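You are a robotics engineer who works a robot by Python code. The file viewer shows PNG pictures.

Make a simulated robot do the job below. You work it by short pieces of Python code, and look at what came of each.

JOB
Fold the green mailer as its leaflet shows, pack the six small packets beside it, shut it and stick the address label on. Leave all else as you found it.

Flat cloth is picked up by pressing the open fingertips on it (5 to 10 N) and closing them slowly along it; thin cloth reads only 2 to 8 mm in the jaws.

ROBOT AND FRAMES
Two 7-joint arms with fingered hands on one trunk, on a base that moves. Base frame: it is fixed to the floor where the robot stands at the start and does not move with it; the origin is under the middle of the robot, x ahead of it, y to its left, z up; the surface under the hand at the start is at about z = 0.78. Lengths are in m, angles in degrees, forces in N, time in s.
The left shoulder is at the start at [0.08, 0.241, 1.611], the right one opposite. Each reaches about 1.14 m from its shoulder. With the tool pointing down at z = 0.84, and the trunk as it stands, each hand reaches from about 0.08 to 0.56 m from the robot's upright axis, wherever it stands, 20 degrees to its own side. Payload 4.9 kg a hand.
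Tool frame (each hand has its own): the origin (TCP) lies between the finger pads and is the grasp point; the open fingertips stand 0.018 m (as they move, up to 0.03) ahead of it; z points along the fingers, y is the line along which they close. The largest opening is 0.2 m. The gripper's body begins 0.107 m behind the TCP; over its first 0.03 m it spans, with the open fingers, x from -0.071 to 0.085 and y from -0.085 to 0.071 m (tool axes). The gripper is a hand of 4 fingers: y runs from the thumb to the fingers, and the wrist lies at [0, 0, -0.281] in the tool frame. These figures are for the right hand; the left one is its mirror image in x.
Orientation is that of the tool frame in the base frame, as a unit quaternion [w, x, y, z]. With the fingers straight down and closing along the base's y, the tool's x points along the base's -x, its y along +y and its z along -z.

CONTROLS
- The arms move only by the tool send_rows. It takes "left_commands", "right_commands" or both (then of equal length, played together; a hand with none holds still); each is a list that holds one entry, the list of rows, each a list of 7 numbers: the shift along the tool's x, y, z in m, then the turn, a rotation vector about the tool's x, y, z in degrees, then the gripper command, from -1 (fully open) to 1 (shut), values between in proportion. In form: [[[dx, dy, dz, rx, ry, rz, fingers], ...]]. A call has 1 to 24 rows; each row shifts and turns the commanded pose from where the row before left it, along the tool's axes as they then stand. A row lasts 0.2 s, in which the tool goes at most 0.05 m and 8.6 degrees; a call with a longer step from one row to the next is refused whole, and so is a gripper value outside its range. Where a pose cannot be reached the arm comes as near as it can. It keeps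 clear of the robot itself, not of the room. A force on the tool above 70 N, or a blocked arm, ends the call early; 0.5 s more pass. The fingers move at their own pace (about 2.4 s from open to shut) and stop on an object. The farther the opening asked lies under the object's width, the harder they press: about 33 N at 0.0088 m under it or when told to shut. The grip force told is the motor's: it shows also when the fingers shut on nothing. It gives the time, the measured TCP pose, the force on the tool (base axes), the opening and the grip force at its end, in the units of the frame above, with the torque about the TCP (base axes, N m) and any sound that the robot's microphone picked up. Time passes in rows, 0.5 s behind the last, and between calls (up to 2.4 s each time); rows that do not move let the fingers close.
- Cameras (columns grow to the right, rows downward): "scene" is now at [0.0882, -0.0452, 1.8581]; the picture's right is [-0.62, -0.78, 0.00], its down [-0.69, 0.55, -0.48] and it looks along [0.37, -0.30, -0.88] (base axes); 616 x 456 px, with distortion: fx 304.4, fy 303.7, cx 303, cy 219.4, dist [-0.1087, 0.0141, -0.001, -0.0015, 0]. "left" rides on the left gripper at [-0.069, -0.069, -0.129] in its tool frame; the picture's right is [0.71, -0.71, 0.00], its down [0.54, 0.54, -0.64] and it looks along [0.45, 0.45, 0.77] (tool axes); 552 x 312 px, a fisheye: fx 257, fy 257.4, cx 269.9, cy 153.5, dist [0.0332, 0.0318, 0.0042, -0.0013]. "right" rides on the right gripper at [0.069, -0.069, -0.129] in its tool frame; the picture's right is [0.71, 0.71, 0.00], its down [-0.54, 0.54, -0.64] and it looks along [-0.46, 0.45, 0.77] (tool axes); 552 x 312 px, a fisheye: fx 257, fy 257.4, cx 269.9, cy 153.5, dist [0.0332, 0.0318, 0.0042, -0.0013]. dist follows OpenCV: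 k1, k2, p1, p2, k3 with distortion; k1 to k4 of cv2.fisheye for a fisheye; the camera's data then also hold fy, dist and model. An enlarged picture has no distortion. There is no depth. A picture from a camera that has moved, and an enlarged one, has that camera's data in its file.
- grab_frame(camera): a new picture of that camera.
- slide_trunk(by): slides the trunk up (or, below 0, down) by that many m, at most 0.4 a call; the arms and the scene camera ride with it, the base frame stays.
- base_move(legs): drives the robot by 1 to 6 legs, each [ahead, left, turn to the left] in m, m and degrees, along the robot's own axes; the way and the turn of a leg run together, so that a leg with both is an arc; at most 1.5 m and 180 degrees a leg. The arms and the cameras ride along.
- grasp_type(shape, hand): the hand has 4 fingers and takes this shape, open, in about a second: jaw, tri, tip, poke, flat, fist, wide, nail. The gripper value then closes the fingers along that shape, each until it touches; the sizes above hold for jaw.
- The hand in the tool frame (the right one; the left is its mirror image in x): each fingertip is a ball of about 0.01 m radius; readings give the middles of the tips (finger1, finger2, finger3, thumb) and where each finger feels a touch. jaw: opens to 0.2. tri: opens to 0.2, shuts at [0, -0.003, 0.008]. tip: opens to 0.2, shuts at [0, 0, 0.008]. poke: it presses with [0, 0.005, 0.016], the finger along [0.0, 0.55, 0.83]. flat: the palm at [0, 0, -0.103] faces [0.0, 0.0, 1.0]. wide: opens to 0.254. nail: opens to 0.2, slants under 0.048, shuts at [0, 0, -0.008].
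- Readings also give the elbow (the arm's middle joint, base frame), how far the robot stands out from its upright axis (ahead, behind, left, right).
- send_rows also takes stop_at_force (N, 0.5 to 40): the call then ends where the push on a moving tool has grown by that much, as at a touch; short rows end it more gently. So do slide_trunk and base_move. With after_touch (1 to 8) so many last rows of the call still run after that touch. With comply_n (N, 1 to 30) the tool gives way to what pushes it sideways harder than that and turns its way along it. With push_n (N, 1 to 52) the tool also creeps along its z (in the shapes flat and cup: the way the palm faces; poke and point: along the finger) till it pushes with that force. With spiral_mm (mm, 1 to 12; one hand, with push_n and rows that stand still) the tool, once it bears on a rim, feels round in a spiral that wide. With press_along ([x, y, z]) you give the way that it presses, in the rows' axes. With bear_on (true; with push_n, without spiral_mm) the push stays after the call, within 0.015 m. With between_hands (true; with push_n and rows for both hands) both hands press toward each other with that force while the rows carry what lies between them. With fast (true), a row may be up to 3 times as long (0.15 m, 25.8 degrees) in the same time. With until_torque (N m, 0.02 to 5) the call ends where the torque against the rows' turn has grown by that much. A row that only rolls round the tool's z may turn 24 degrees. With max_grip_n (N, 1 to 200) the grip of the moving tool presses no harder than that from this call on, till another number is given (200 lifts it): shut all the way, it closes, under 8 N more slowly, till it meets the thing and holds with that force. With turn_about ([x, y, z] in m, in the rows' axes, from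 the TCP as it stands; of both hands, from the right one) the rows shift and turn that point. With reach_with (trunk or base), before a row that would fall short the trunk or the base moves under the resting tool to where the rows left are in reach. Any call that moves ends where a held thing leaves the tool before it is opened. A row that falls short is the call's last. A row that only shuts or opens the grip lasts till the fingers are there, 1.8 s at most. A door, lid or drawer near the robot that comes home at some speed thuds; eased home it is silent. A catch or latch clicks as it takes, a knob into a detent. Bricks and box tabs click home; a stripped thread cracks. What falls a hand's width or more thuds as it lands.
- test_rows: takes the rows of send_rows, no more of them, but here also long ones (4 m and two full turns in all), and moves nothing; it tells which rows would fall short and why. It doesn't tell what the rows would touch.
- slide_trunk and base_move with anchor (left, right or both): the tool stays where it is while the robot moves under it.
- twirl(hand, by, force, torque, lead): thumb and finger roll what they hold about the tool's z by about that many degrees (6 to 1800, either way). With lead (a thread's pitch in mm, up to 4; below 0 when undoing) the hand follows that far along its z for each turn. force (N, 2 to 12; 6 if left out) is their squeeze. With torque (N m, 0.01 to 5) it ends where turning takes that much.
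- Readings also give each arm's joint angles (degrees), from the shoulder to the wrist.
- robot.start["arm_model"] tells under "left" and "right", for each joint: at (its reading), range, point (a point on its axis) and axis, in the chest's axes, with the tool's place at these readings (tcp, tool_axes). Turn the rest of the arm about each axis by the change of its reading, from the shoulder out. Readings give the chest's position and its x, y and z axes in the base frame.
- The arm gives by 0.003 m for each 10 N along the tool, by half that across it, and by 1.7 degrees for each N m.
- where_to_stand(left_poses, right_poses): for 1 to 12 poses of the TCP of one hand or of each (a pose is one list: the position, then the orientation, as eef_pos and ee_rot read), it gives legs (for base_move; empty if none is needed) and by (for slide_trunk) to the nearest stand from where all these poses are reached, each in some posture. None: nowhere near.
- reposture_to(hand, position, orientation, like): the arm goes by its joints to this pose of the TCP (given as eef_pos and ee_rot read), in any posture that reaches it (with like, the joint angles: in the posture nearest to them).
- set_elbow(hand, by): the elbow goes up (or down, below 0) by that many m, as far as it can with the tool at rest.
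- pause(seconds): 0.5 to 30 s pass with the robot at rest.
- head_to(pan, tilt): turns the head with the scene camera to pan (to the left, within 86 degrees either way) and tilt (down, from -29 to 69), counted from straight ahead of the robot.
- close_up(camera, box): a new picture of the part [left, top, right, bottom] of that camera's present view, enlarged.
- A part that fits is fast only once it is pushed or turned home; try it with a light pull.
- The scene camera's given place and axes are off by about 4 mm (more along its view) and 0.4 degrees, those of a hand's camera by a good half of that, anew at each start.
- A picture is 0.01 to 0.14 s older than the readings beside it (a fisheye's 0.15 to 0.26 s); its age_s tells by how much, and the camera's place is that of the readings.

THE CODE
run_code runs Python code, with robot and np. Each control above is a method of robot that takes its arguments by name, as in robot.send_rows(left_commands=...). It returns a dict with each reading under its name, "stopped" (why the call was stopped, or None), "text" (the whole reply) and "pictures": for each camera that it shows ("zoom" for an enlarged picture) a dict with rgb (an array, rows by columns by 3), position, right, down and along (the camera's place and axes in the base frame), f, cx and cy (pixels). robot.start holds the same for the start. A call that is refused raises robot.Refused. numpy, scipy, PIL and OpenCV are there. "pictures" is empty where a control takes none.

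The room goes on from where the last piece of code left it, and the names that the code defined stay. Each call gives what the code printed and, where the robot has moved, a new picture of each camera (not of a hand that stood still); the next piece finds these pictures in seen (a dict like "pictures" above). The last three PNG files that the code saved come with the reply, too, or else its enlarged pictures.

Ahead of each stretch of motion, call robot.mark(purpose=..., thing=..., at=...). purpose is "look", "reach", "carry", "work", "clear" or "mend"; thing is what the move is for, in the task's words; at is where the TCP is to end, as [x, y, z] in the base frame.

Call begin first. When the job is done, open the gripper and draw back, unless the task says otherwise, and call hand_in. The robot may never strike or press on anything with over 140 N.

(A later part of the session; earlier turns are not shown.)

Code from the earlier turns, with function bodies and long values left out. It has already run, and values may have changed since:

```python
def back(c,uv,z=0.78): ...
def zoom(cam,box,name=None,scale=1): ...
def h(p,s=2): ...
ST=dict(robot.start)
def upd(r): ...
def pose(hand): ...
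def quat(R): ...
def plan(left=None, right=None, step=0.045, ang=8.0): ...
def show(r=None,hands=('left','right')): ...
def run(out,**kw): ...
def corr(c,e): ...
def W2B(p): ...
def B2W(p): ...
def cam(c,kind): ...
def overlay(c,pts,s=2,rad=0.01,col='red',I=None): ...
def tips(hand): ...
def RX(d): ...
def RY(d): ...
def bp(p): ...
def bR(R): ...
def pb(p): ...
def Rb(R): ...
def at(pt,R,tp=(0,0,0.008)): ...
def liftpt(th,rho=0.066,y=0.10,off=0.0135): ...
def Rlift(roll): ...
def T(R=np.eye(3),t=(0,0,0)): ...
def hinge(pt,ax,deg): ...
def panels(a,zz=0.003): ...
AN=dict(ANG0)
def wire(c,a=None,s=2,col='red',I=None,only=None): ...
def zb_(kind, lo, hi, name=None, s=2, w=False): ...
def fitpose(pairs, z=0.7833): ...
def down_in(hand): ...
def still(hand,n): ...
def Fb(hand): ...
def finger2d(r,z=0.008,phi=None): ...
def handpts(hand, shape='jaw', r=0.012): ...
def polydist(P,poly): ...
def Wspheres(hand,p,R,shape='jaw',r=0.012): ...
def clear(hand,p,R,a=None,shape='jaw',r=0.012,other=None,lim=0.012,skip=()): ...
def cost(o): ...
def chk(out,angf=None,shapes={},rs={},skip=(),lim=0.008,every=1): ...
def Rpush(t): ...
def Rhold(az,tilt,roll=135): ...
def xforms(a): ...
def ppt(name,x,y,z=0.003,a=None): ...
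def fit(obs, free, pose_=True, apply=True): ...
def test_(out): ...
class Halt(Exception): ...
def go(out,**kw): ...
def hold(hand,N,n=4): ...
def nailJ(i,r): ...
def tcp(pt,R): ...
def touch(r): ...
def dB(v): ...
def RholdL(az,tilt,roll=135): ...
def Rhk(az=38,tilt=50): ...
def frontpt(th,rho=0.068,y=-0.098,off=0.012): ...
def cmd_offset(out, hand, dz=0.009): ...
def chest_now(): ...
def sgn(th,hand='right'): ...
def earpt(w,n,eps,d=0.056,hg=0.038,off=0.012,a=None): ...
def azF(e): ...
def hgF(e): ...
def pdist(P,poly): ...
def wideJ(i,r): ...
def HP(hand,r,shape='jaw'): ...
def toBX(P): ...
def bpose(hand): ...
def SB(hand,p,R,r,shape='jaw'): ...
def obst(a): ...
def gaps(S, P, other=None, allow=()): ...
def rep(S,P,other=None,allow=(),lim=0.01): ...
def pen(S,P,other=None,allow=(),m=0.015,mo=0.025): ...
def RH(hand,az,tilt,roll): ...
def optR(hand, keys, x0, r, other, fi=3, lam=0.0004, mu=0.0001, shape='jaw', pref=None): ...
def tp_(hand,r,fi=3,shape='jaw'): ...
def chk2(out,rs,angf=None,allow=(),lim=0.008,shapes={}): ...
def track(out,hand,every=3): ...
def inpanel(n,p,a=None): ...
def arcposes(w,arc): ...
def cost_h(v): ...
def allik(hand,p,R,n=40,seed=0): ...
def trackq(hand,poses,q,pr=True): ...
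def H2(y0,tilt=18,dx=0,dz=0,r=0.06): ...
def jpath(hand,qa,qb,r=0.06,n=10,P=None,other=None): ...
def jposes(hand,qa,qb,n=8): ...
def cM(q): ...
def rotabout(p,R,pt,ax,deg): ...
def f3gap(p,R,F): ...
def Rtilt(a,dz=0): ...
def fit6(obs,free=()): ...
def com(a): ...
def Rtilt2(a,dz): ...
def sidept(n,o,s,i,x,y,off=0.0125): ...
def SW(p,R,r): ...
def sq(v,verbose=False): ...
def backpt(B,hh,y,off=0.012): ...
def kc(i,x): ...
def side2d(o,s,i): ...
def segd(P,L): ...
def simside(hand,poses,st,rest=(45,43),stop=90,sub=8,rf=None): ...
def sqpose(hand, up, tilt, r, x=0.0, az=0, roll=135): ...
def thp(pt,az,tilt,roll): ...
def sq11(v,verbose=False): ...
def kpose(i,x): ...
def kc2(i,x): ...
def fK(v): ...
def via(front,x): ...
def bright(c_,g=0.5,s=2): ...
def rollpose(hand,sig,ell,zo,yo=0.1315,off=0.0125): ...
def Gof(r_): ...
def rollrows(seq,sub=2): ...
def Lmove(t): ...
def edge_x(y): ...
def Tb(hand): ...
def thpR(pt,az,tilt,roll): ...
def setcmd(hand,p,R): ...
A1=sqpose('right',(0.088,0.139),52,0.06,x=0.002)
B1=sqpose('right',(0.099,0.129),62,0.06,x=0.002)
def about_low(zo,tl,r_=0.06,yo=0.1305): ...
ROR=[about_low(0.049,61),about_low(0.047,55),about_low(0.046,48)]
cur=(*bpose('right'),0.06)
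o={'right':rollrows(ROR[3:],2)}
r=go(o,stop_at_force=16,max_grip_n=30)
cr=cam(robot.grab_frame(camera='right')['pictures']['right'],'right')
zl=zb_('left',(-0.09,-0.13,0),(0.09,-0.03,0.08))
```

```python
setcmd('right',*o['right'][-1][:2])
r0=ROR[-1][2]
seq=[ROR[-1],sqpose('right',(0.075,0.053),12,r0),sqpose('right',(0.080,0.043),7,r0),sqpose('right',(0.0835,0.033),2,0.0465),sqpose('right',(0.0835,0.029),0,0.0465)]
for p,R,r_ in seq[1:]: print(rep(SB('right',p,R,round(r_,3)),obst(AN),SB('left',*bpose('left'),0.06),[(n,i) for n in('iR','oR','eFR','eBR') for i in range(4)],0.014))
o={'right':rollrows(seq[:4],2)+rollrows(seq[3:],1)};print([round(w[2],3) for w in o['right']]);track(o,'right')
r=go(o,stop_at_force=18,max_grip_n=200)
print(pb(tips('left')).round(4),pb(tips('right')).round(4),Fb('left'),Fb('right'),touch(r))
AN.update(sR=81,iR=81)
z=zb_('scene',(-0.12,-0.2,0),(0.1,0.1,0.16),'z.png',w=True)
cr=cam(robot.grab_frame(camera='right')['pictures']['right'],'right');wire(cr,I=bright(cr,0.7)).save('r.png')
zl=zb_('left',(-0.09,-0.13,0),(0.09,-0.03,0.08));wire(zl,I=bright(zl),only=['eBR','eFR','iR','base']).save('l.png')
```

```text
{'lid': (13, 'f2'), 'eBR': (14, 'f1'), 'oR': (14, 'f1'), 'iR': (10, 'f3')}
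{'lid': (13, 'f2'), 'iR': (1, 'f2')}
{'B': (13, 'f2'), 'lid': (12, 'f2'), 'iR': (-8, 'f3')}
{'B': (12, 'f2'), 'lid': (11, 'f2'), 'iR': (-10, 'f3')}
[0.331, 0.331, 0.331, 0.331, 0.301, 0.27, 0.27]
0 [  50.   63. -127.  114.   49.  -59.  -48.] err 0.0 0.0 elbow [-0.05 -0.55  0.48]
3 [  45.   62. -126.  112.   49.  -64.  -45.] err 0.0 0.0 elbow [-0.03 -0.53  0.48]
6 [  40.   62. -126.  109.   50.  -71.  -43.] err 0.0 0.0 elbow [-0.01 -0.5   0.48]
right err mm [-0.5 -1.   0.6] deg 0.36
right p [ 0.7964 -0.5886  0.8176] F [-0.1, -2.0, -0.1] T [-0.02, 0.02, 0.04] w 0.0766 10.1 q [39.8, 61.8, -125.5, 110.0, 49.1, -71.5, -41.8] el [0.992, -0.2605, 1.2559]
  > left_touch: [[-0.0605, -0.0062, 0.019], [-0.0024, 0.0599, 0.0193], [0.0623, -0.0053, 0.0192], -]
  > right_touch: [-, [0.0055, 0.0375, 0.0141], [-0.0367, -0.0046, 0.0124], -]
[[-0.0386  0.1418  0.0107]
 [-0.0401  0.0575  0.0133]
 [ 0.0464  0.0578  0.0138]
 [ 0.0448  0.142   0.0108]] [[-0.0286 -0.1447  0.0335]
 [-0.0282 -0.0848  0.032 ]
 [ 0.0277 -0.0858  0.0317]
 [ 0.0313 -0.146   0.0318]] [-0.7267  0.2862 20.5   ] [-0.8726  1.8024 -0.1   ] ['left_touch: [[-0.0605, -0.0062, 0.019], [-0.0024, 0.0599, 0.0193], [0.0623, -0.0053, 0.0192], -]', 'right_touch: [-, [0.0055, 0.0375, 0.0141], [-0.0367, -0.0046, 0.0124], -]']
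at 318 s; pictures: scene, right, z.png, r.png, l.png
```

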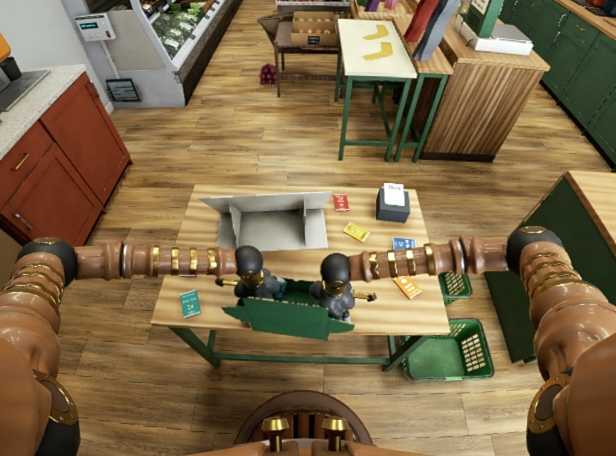

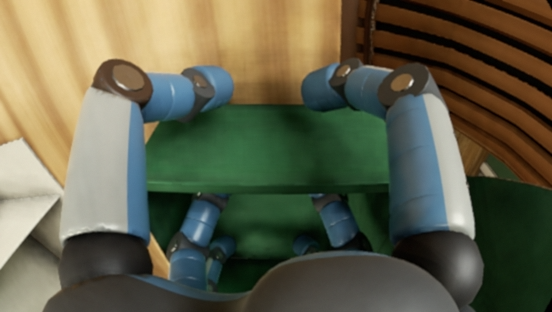

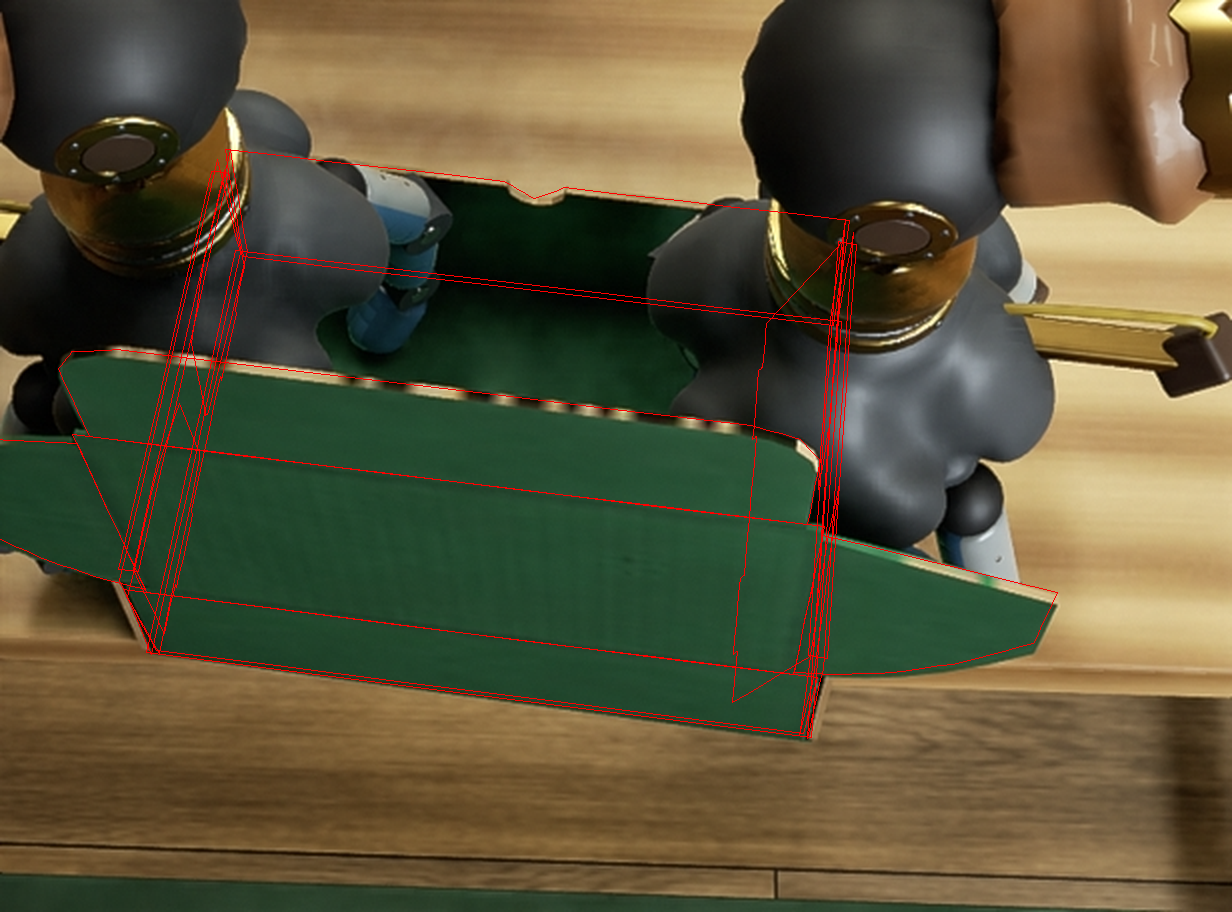

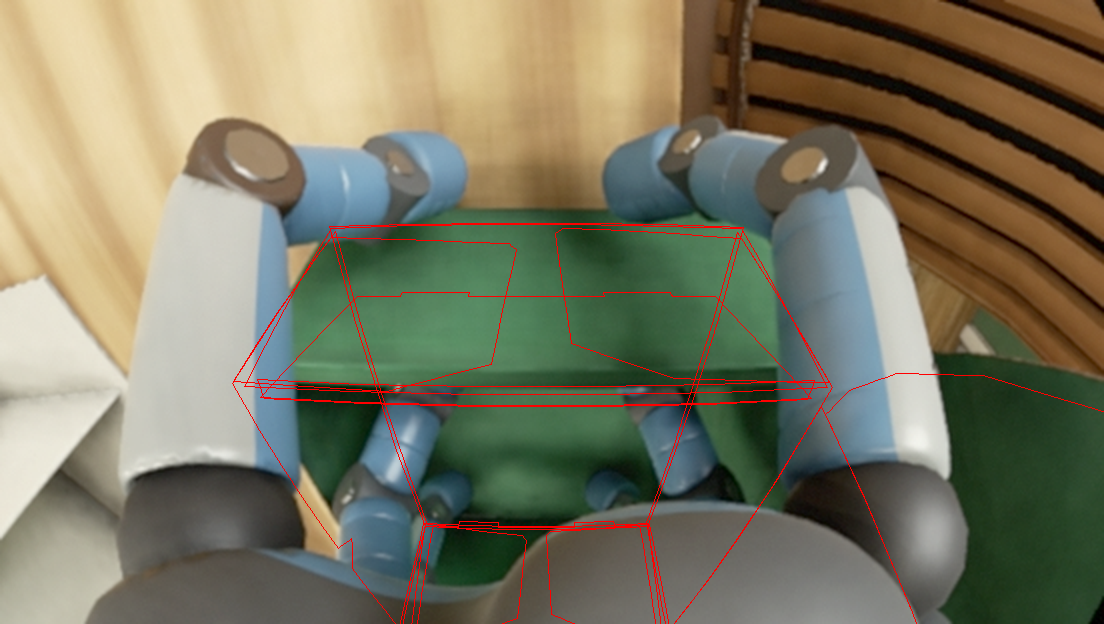

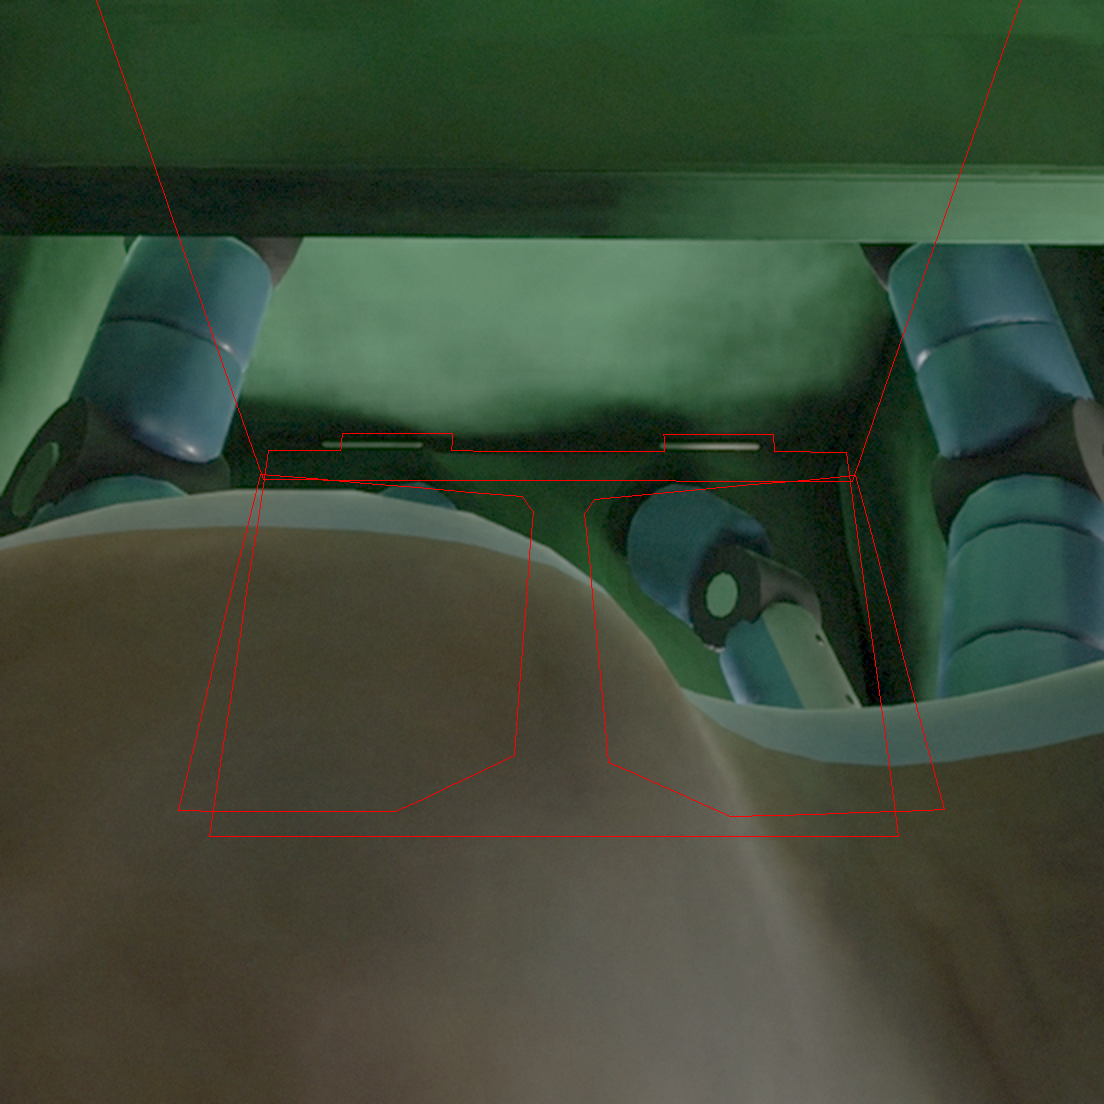

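```python
p,R=o['right'][-1][:2];setcmd('right',p,R)
p=p+dB([0,-0.0005,-0.002])
r=run({'right':[(p,R,1.0)]*3},max_grip_n=200)
print(pb(tips('right')).round(4),Fb('left'),Fb('right'),touch(r))
AN.update(sR=90,iR=90)
cr=cam(robot.grab_frame(camera='right')['pictures']['right'],'right');wire(cr,I=bright(cr,0.7)).save('r.png')
zl=zb_('left',(-0.09,-0.13,0),(0.09,-0.03,0.08));wire(zl,I=bright(zl),only=['eBR','eFR','iR','base']).save('l.png')
```

```text
right err mm [ 1.2 -0.7  1. ] deg 0.36
right p [ 0.7983 -0.5878  0.816 ] F [-1.2, -0.6, 1.1] T [-0.08, 0.01, 0.0] w 0.0556 0.2 q [39.9, 61.8, -125.6, 110.0, 48.9, -71.5, -41.7] el [0.994, -0.2551, 1.2573]
  > left_touch: [[-0.0598, -0.0054, 0.0194], [-0.0016, 0.0604, 0.0191], [0.0606, -0.0049, 0.0194], -]
  > right_touch: [-, [0.0056, 0.0404, 0.0117], [-0.04, -0.0052, 0.0111], -]
[[-0.0236 -0.1392  0.0285]
 [-0.034  -0.0833  0.0274]
 [ 0.0301 -0.0839  0.0282]
 [ 0.0221 -0.1398  0.028 ]] [ 0.0397  0.1357 19.3   ] [0.7645 1.1025 1.1   ] ['left_touch: [[-0.0598, -0.0054, 0.0194], [-0.0016, 0.0604, 0.0191], [0.0606, -0.0049, 0.0194], -]', 'right_touch: [-, [0.0056, 0.0404, 0.0117], [-0.04, -0.0052, 0.0111], -]']
at 320 s; pictures: scene, right, r.png, l.png
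```

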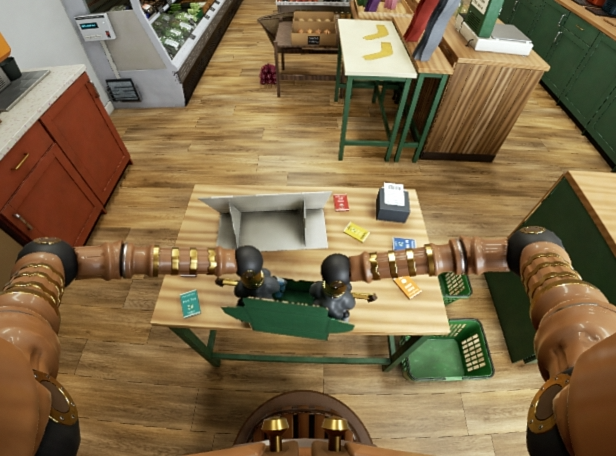

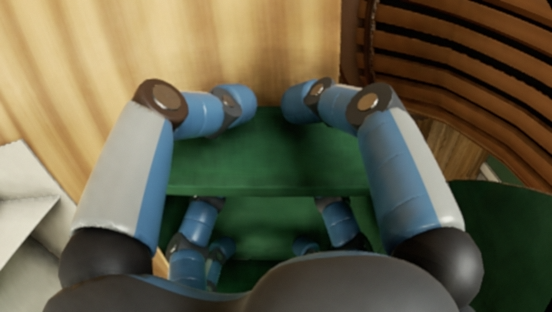

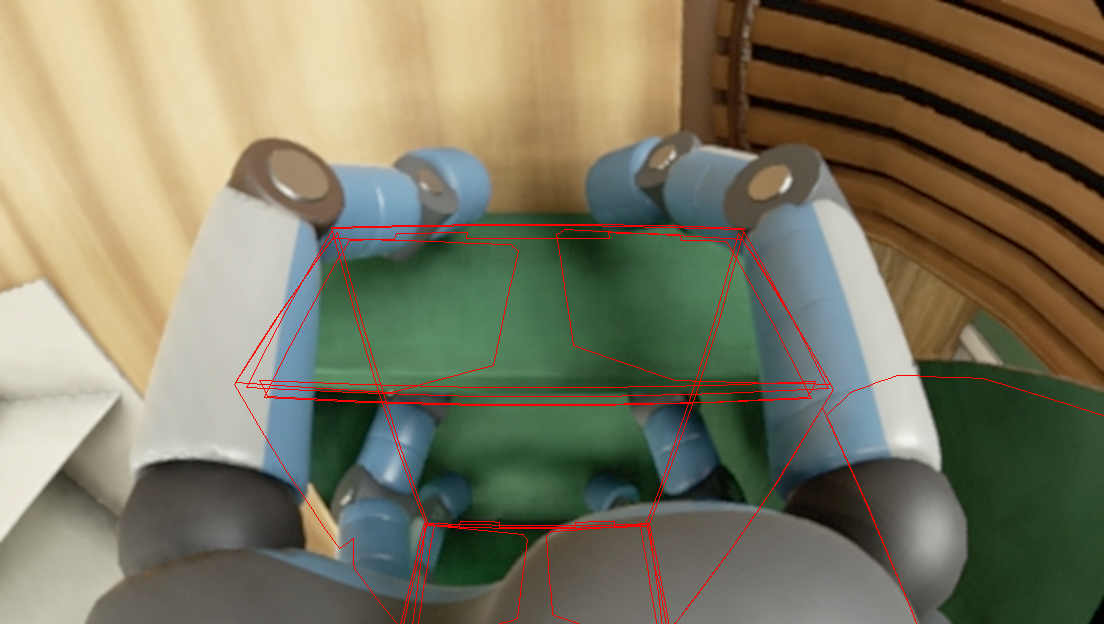

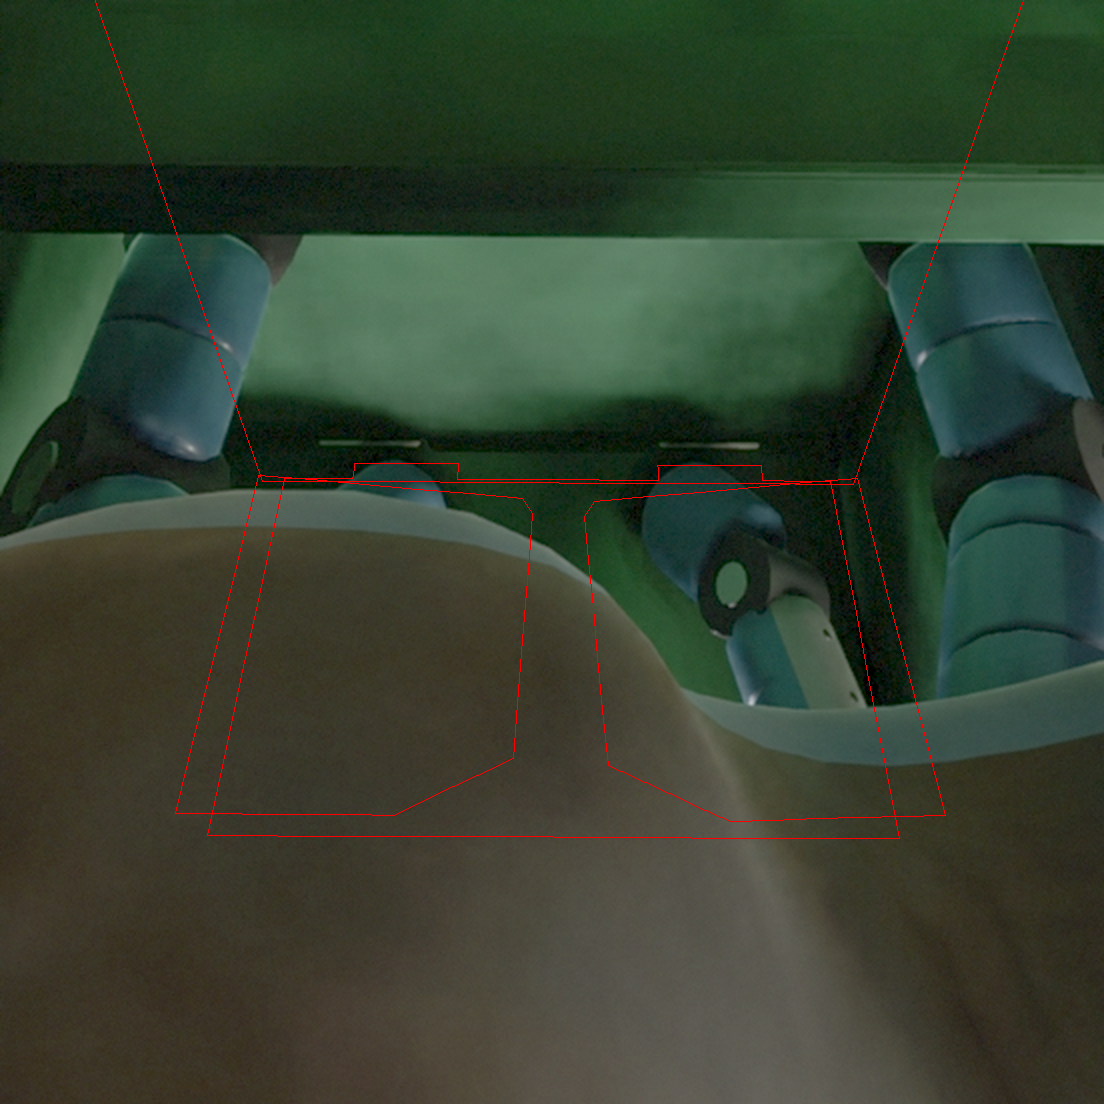

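```python
r=upd(robot.pause(seconds=0.6));show(r)
print(pb(tips('right')).round(4),Fb('left'),Fb('right'),ST['right_fingertips'])
zl=zb_('left',(-0.09,-0.13,0),(0.09,-0.03,0.08));wire(zl,I=bright(zl),only=['eBR','eFR','iR','base']).save('l.png')
```

```text
left p [ 0.689  -0.7748  0.8019] F [-1.1, -0.9, 20.1] T [0.74, -0.34, 0.03] w 0.0998 0.1 q [46.9, 62.3, -126.1, 106.8, 50.5, -66.7, -64.6] el [0.6627, -1.1573, 1.2593]
right p [ 0.7997 -0.5866  0.8143] F [4.1, 5.4, -0.3] T [-0.06, -0.02, -0.02] w 0.0333 28.0 q [40.1, 61.8, -125.8, 109.9, 48.8, -71.3, -41.8] el [0.9954, -0.2575, 1.2575]
  > left_touch: [-, [-0.0008, 0.0593, 0.0202], [0.06, -0.0044, 0.0202], -]
  > right_touch: [[0.0057, 0.0003, 0.0051], [0.001, 0.0242, 0.0087], [-0.0237, -0.0021, 0.0087], [-0.0017, -0.0081, 0.0046]]
[[-0.0085 -0.128   0.0293]
 [-0.0196 -0.0945  0.0319]
 [ 0.0163 -0.095   0.033 ]
 [ 0.0084 -0.1281  0.0288]] [ 0.5328  1.3176 20.1   ] [-1.0037 -6.7054 -0.3   ] [[0.0115, -0.0022, 0.0051], [-0.0044, 0.0293, 0.0023], [-0.0294, 0.0034, 0.0012], [-0.0004, -0.0143, 0.0055]]
at 321 s; pictures: scene, right, l.png
```

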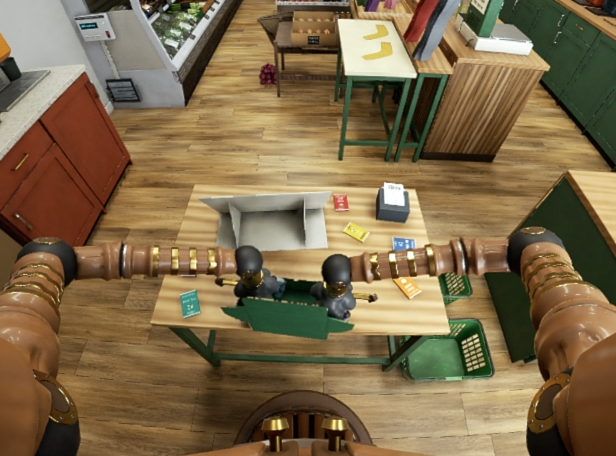

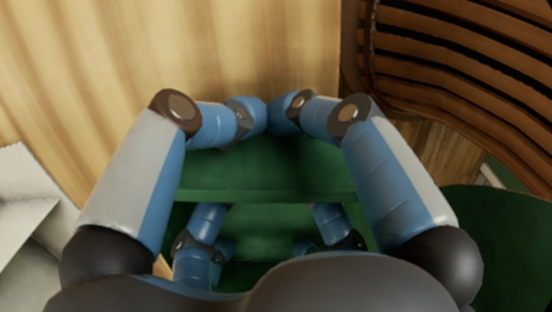

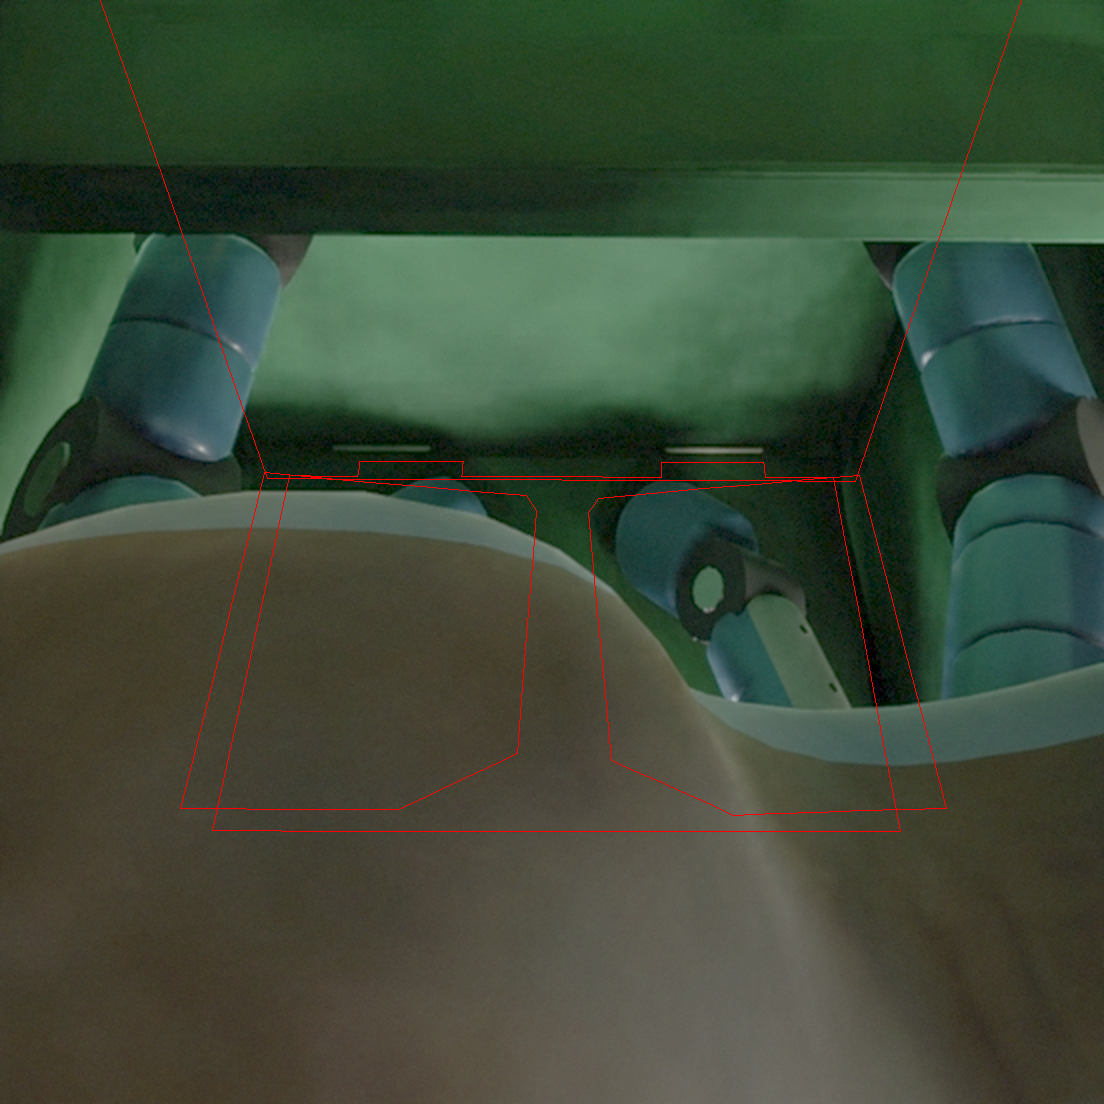

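```python
setcmd('right',p,R)
p=p+dB([0,-0.007,-0.001])
o=plan(right=[(p,R,1.0)],step=0.002)
r=go(o,stop_at_force=20)
print(pb(tips('right')).round(4),Fb('left'),Fb('right'),ST['right_fingertips'])
cr=cam(robot.grab_frame(camera='right')['pictures']['right'],'right');wire(cr,I=bright(cr,0.7)).save('r.png')
zl=zb_('left',(-0.07,-0.125,0),(0.07,-0.09,0.03));wire(zl,I=bright(zl,0.4),only=['iR','base']).save('l.png')
```

```text
right err mm [ 0.4 -2.7 -0.9] deg 0.39
right p [ 0.8009 -0.5837  0.8131] F [-1.2, -3.9, -0.6] T [-0.06, 0.04, 0.0] w 0.0296 33.5 q [40.6, 61.9, -126.2, 110.1, 48.6, -70.8, -42.2] el [0.9947, -0.2548, 1.255]
  > left_touch: [-, [-0.0023, 0.0596, 0.0195], [0.0593, -0.0057, 0.0196], -]
  > right_touch: [[0.0038, -0.0002, 0.004], [0.0026, 0.0174, 0.0039], [-0.0158, -0.0021, 0.0033], -]
[[-0.0082 -0.1277  0.0293]
 [-0.0148 -0.1035  0.0335]
 [ 0.0105 -0.1044  0.0327]
 [ 0.0061 -0.1282  0.0301]] [ 0.627   2.3952 19.8   ] [-0.8199  3.9972 -0.6   ] [[0.0091, 0.0002, 0.0038], [-0.0035, 0.0219, -0.0004], [-0.0206, 0.0033, 0.0004], [-0.0006, -0.0103, 0.003]]
at 322 s; pictures: scene, r.png, l.png
```

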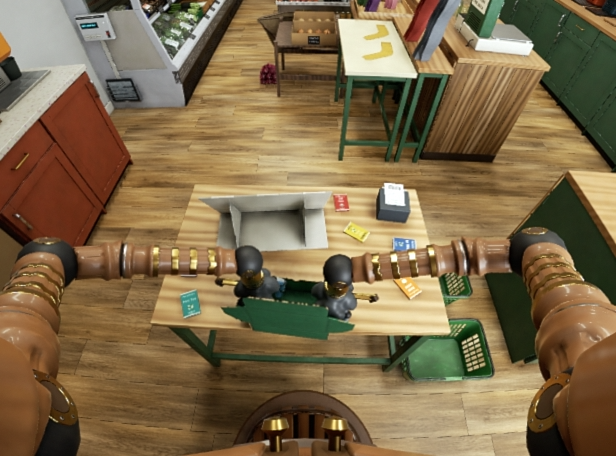

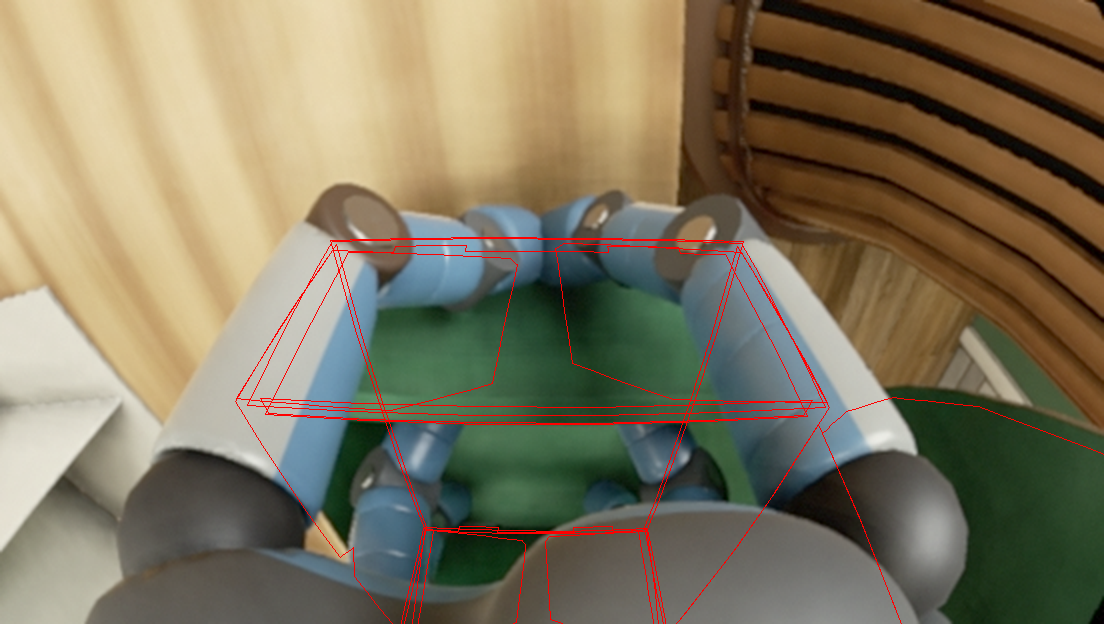

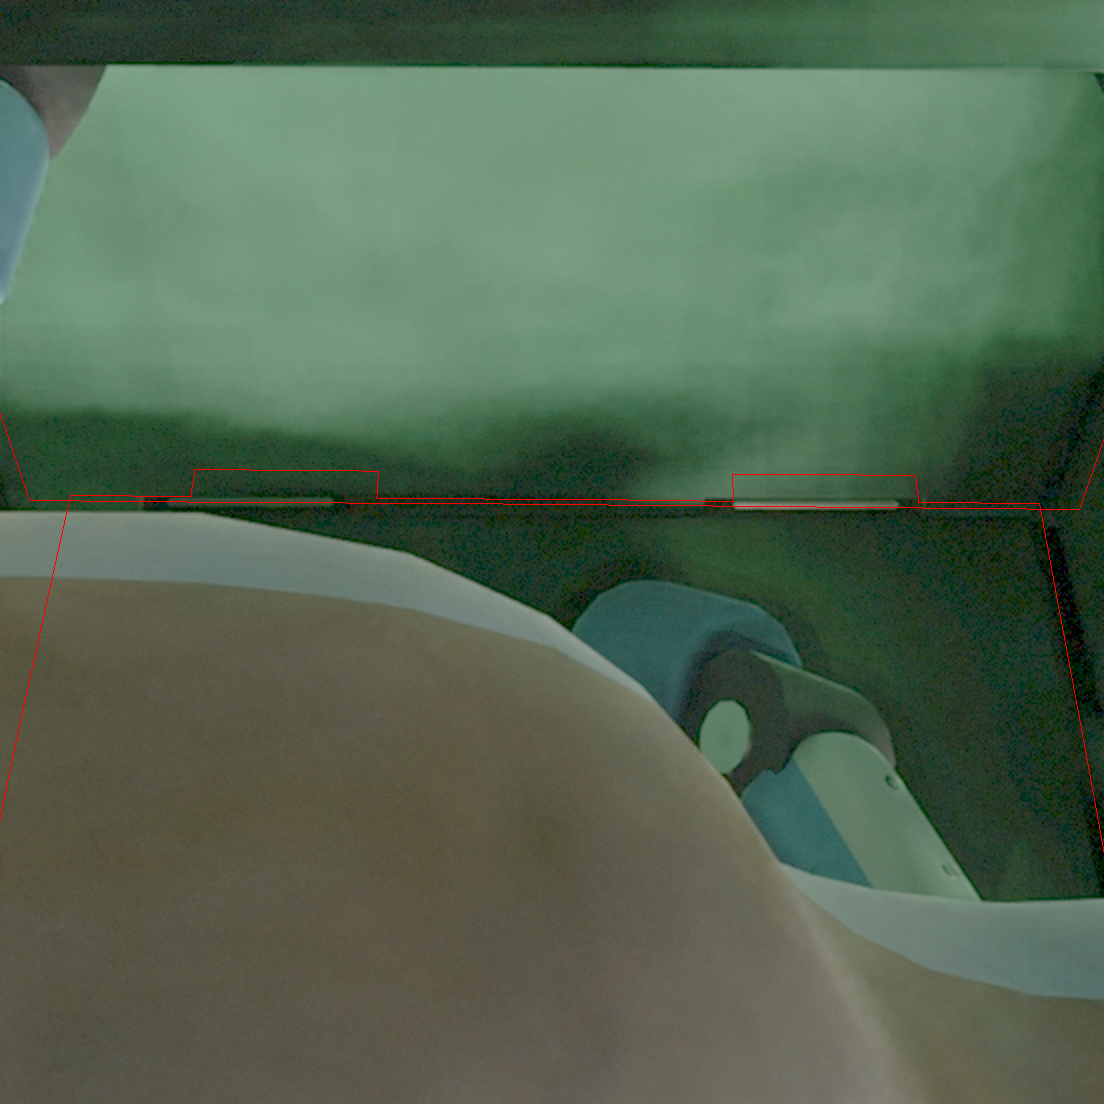

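```python
p,R=bpose('right');pv=pb(tips('right')).mean(0)
o={'right':[(*tcp(*rotabout(p,R,pv,[1,0,0],-a)),1.0) for a in(0,0,2,4,6,6,6)]}
robot.mark(purpose='work',thing='right inner wall of the mailer (press the tabs home)',at=o['right'][-1][0].tolist())
r=go(o,push_n=38,press_along=down_in('right'))
print([l for l in r['text'].split('\n') if not l.startswith(('left','chest','head','stands','robot','trunk'))][:22])
print(pb(tips('right')).round(4),Fb('left'),Fb('right'))
cr=cam(robot.grab_frame(camera='right')['pictures']['right'],'right');wire(cr,I=bright(cr,0.7)).save('r.png')
zl=zb_('left',(-0.07,-0.125,0),(0.07,-0.09,0.03));bright(zl,0.4).save('l.png')
```

```text
right err mm [ 0.1  1.5 -9.4] deg 0.93
right p [ 0.8009 -0.5824  0.8043] F [1.1, 0.4, 31.4] T [-0.31, 0.13, 0.09] w 0.032 33.2 q [36.3, 61.1, -125.2, 106.7, 50.0, -75.0, -41.2] el [0.9735, -0.2755, 1.2503]
  > left_touch: [-, [-0.0034, 0.0597, 0.0186], [0.0601, -0.0058, 0.0203], -]
  > right_touch: [-, [-0.0042, 0.0139, 0.003], [-0.013, 0.0042, 0.0036], -]
  > heard: click, click
['time_s: 323.9', 'right_eef_pos: [0.8009, -0.5824, 0.8043]', 'right_ee_rot: [-0.036, 0.988, 0.145, 0.027]', 'right_force: [1.1, 0.4, 31.4]', 'right_mean force: [0.92, -0.32, 31.29]', 'right_wrist_torque: [-0.31, 0.13, 0.09]', 'right_gripper_width: 0.032', 'right_grasp_force: 33.2', 'right_shape: jaw', 'right_fingertips: [[0.0076, 0.0018, 0.002], [-0.0066, 0.0188, -0.0028], [-0.0185, 0.0078, -0.0027], [-0.0005, -0.0087, 0.0012]]', 'right_touch: [-, [-0.0042, 0.0139, 0.003], [-0.013, 0.0042, 0.0036], -]', 'right_joint angles: [36.3, 61.1, -125.2, 106.7, 50.0, -75.0, -41.2]', 'right_elbow: [0.9735, -0.2755, 1.2503]', "right joints allow a turn about the tool's z of: [270.0, -150.0]", 'heard: click, click']
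[[-0.0076 -0.1268  0.0227]
 [-0.0098 -0.1044  0.0255]
 [ 0.0064 -0.1037  0.0253]
 [ 0.0055 -0.1283  0.0236]] [ 0.8356  1.5974 19.9   ] [-0.7729 -0.879  31.4   ]
at 324 s; pictures: scene, right, r.png, l.png
```

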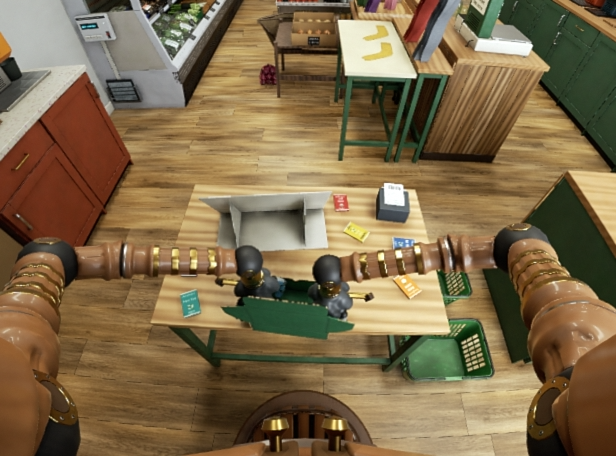

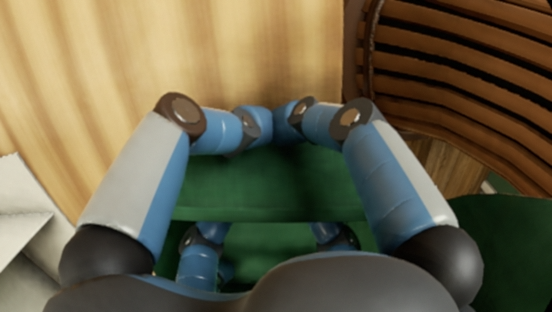

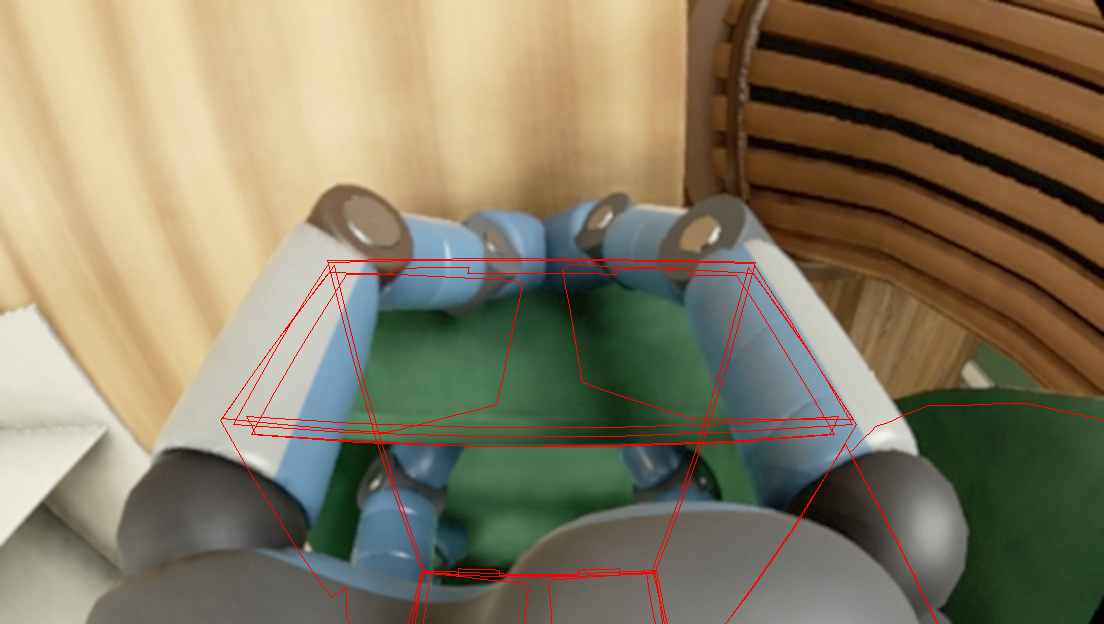

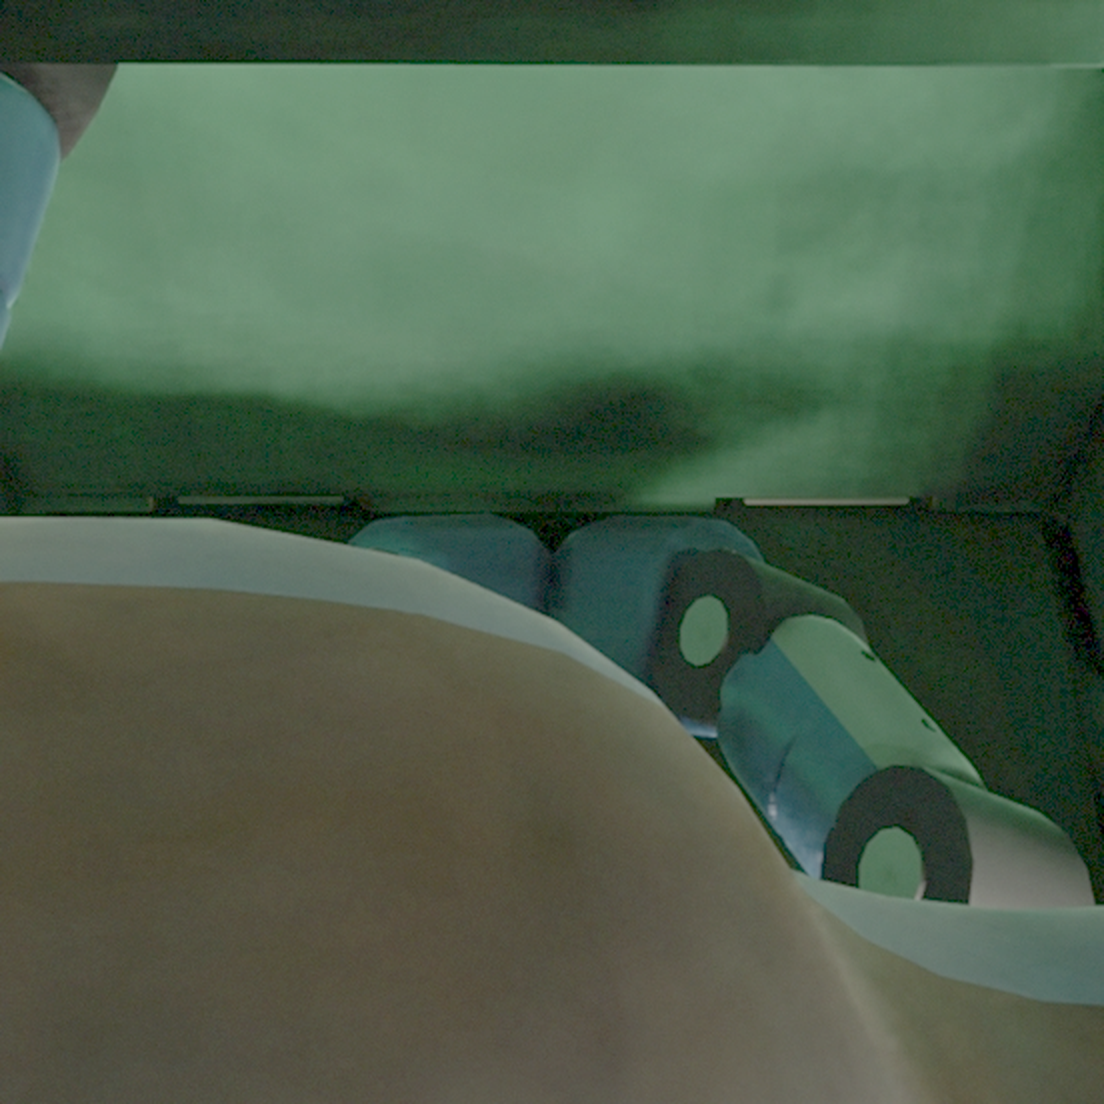

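```python
cs=cam(robot.grab_frame(camera='scene')['pictures']['scene'],'scene')
zA=cam(zoom('scene',[320,175,430,256],'a.png',2),'scene')
zB=cam(zoom('scene',[370,255,440,307],'b.png',2),'scene')
zC=cam(zoom('scene',[150,250,240,325],'c.png',2),'scene')
for nm,px in dict(bask1_nl=(822,758),bask1_nr=(985,755),bask1_fl=(810,700),leg_r=(770,740),leg_l=(432,730),rail=(600,718),basefront=(650,782)).items():
    print(nm,B2W(back(cs,h(px),0.0)[0]).round(3),B2W(back(cs,h(px),0.2)[0]).round(3))
print({k:v for k,v in ST.items() if 'stand' in k or 'chest' in k or 'base' in k or 'robot' in k or 'trunk' in k})
for r_ in(0.039,0.05,0.06,0.07):
    S=HP('right',r_);f=S[S[:,4]==3];print(r_,[(round(-a[1],3),round(a[2],3),round(a[3],3)) for a in f[::2]])
```

```text
bask1_nl [-0.168 -0.583 -0.78 ] [-0.198 -0.517 -0.58 ]
bask1_nr [-0.194 -1.045 -0.78 ] [-0.22  -0.926 -0.58 ]
bask1_fl [-0.014 -0.578 -0.78 ] [-0.061 -0.512 -0.58 ]
leg_r [-0.115 -0.449 -0.78 ] [-0.151 -0.398 -0.58 ]
leg_l [-0.077  0.466 -0.78 ] [-0.116  0.412 -0.58 ]
rail [-0.045  0.009 -0.78 ] [-0.088  0.008 -0.58 ]
basefront [-0.21  -0.119 -0.78 ] [-0.234 -0.106 -0.58 ]
{'trunk travel left (down, up)': [-0.506, 0.334], 'robot x, y, heading': [1.1879, -0.8317, 158.4], 'stands out': [0.574, 0.3, 0.578, 0.516], 'chest position': [1.1873, -0.8318, 1.4877], 'chest axes': [[-0.9294, 0.3691, -0.0013], [-0.3691, -0.9294, -0.0005], [-0.0014, 0.0001, 1.0]]}
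0.039 [(np.float64(0.058), np.float64(-0.108), np.float64(0.012)), (np.float64(0.064), np.float64(-0.087), np.float64(0.012)), (np.float64(0.07), np.float64(-0.066), np.float64(0.012)), (np.float64(0.076), np.float64(-0.045), np.float64(0.012)), (np.float64(0.069), np.float64(-0.038), np.float64(0.012)), (np.float64(0.055), np.float64(-0.023), np.float64(0.012)), (np.float64(0.048), np.float64(-0.016), np.float64(0.012)), (np.float64(0.042), np.float64(-0.0), np.float64(0.012))]
0.05 [(np.float64(0.058), np.float64(-0.108), np.float64(0.012)), (np.float64(0.066), np.float64(-0.088), np.float64(0.012)), (np.float64(0.075), np.float64(-0.067), np.float64(0.012)), (np.float64(0.083), np.float64(-0.047), np.float64(0.012)), (np.float64(0.077), np.float64(-0.04), np.float64(0.012)), (np.float64(0.064), np.float64(-0.025), np.float64(0.012)), (np.float64(0.057), np.float64(-0.017), np.float64(0.012)), (np.float64(0.052), np.float64(-0.0), np.float64(0.012))]
0.06 [(np.float64(0.058), np.float64(-0.108), np.float64(0.012)), (np.float64(0.068), np.float64(-0.089), np.float64(0.012)), (np.float64(0.079), np.float64(-0.069), np.float64(0.012)), (np.float64(0.089), np.float64(-0.05), np.float64(0.012)), (np.float64(0.083), np.float64(-0.042), np.float64(0.012)), (np.float64(0.071), np.float64(-0.026), np.float64(0.012)), (np.float64(0.065), np.float64(-0.017), np.float64(0.012)), (np.float64(0.062), np.float64(-0.0), np.float64(0.012))]
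0.07 [(np.float64(0.058), np.float64(-0.108), np.float64(0.012)), (np.float64(0.07), np.float64(-0.089), np.float64(0.012)), (np.float64(0.082), np.float64(-0.071), np.float64(0.012)), (np.float64(0.094), np.float64(-0.052), np.float64(0.012)), (np.float64(0.089), np.float64(-0.044), np.float64(0.012)), (np.float64(0.079), np.float64(-0.026), np.float64(0.012)), (np.float64(0.074), np.float64(-0.018), np.float64(0.012)), (np.float64(0.071), np.float64(-0.001), np.float64(0.012))]
at 324 s; pictures: a.png, b.png, c.png
```

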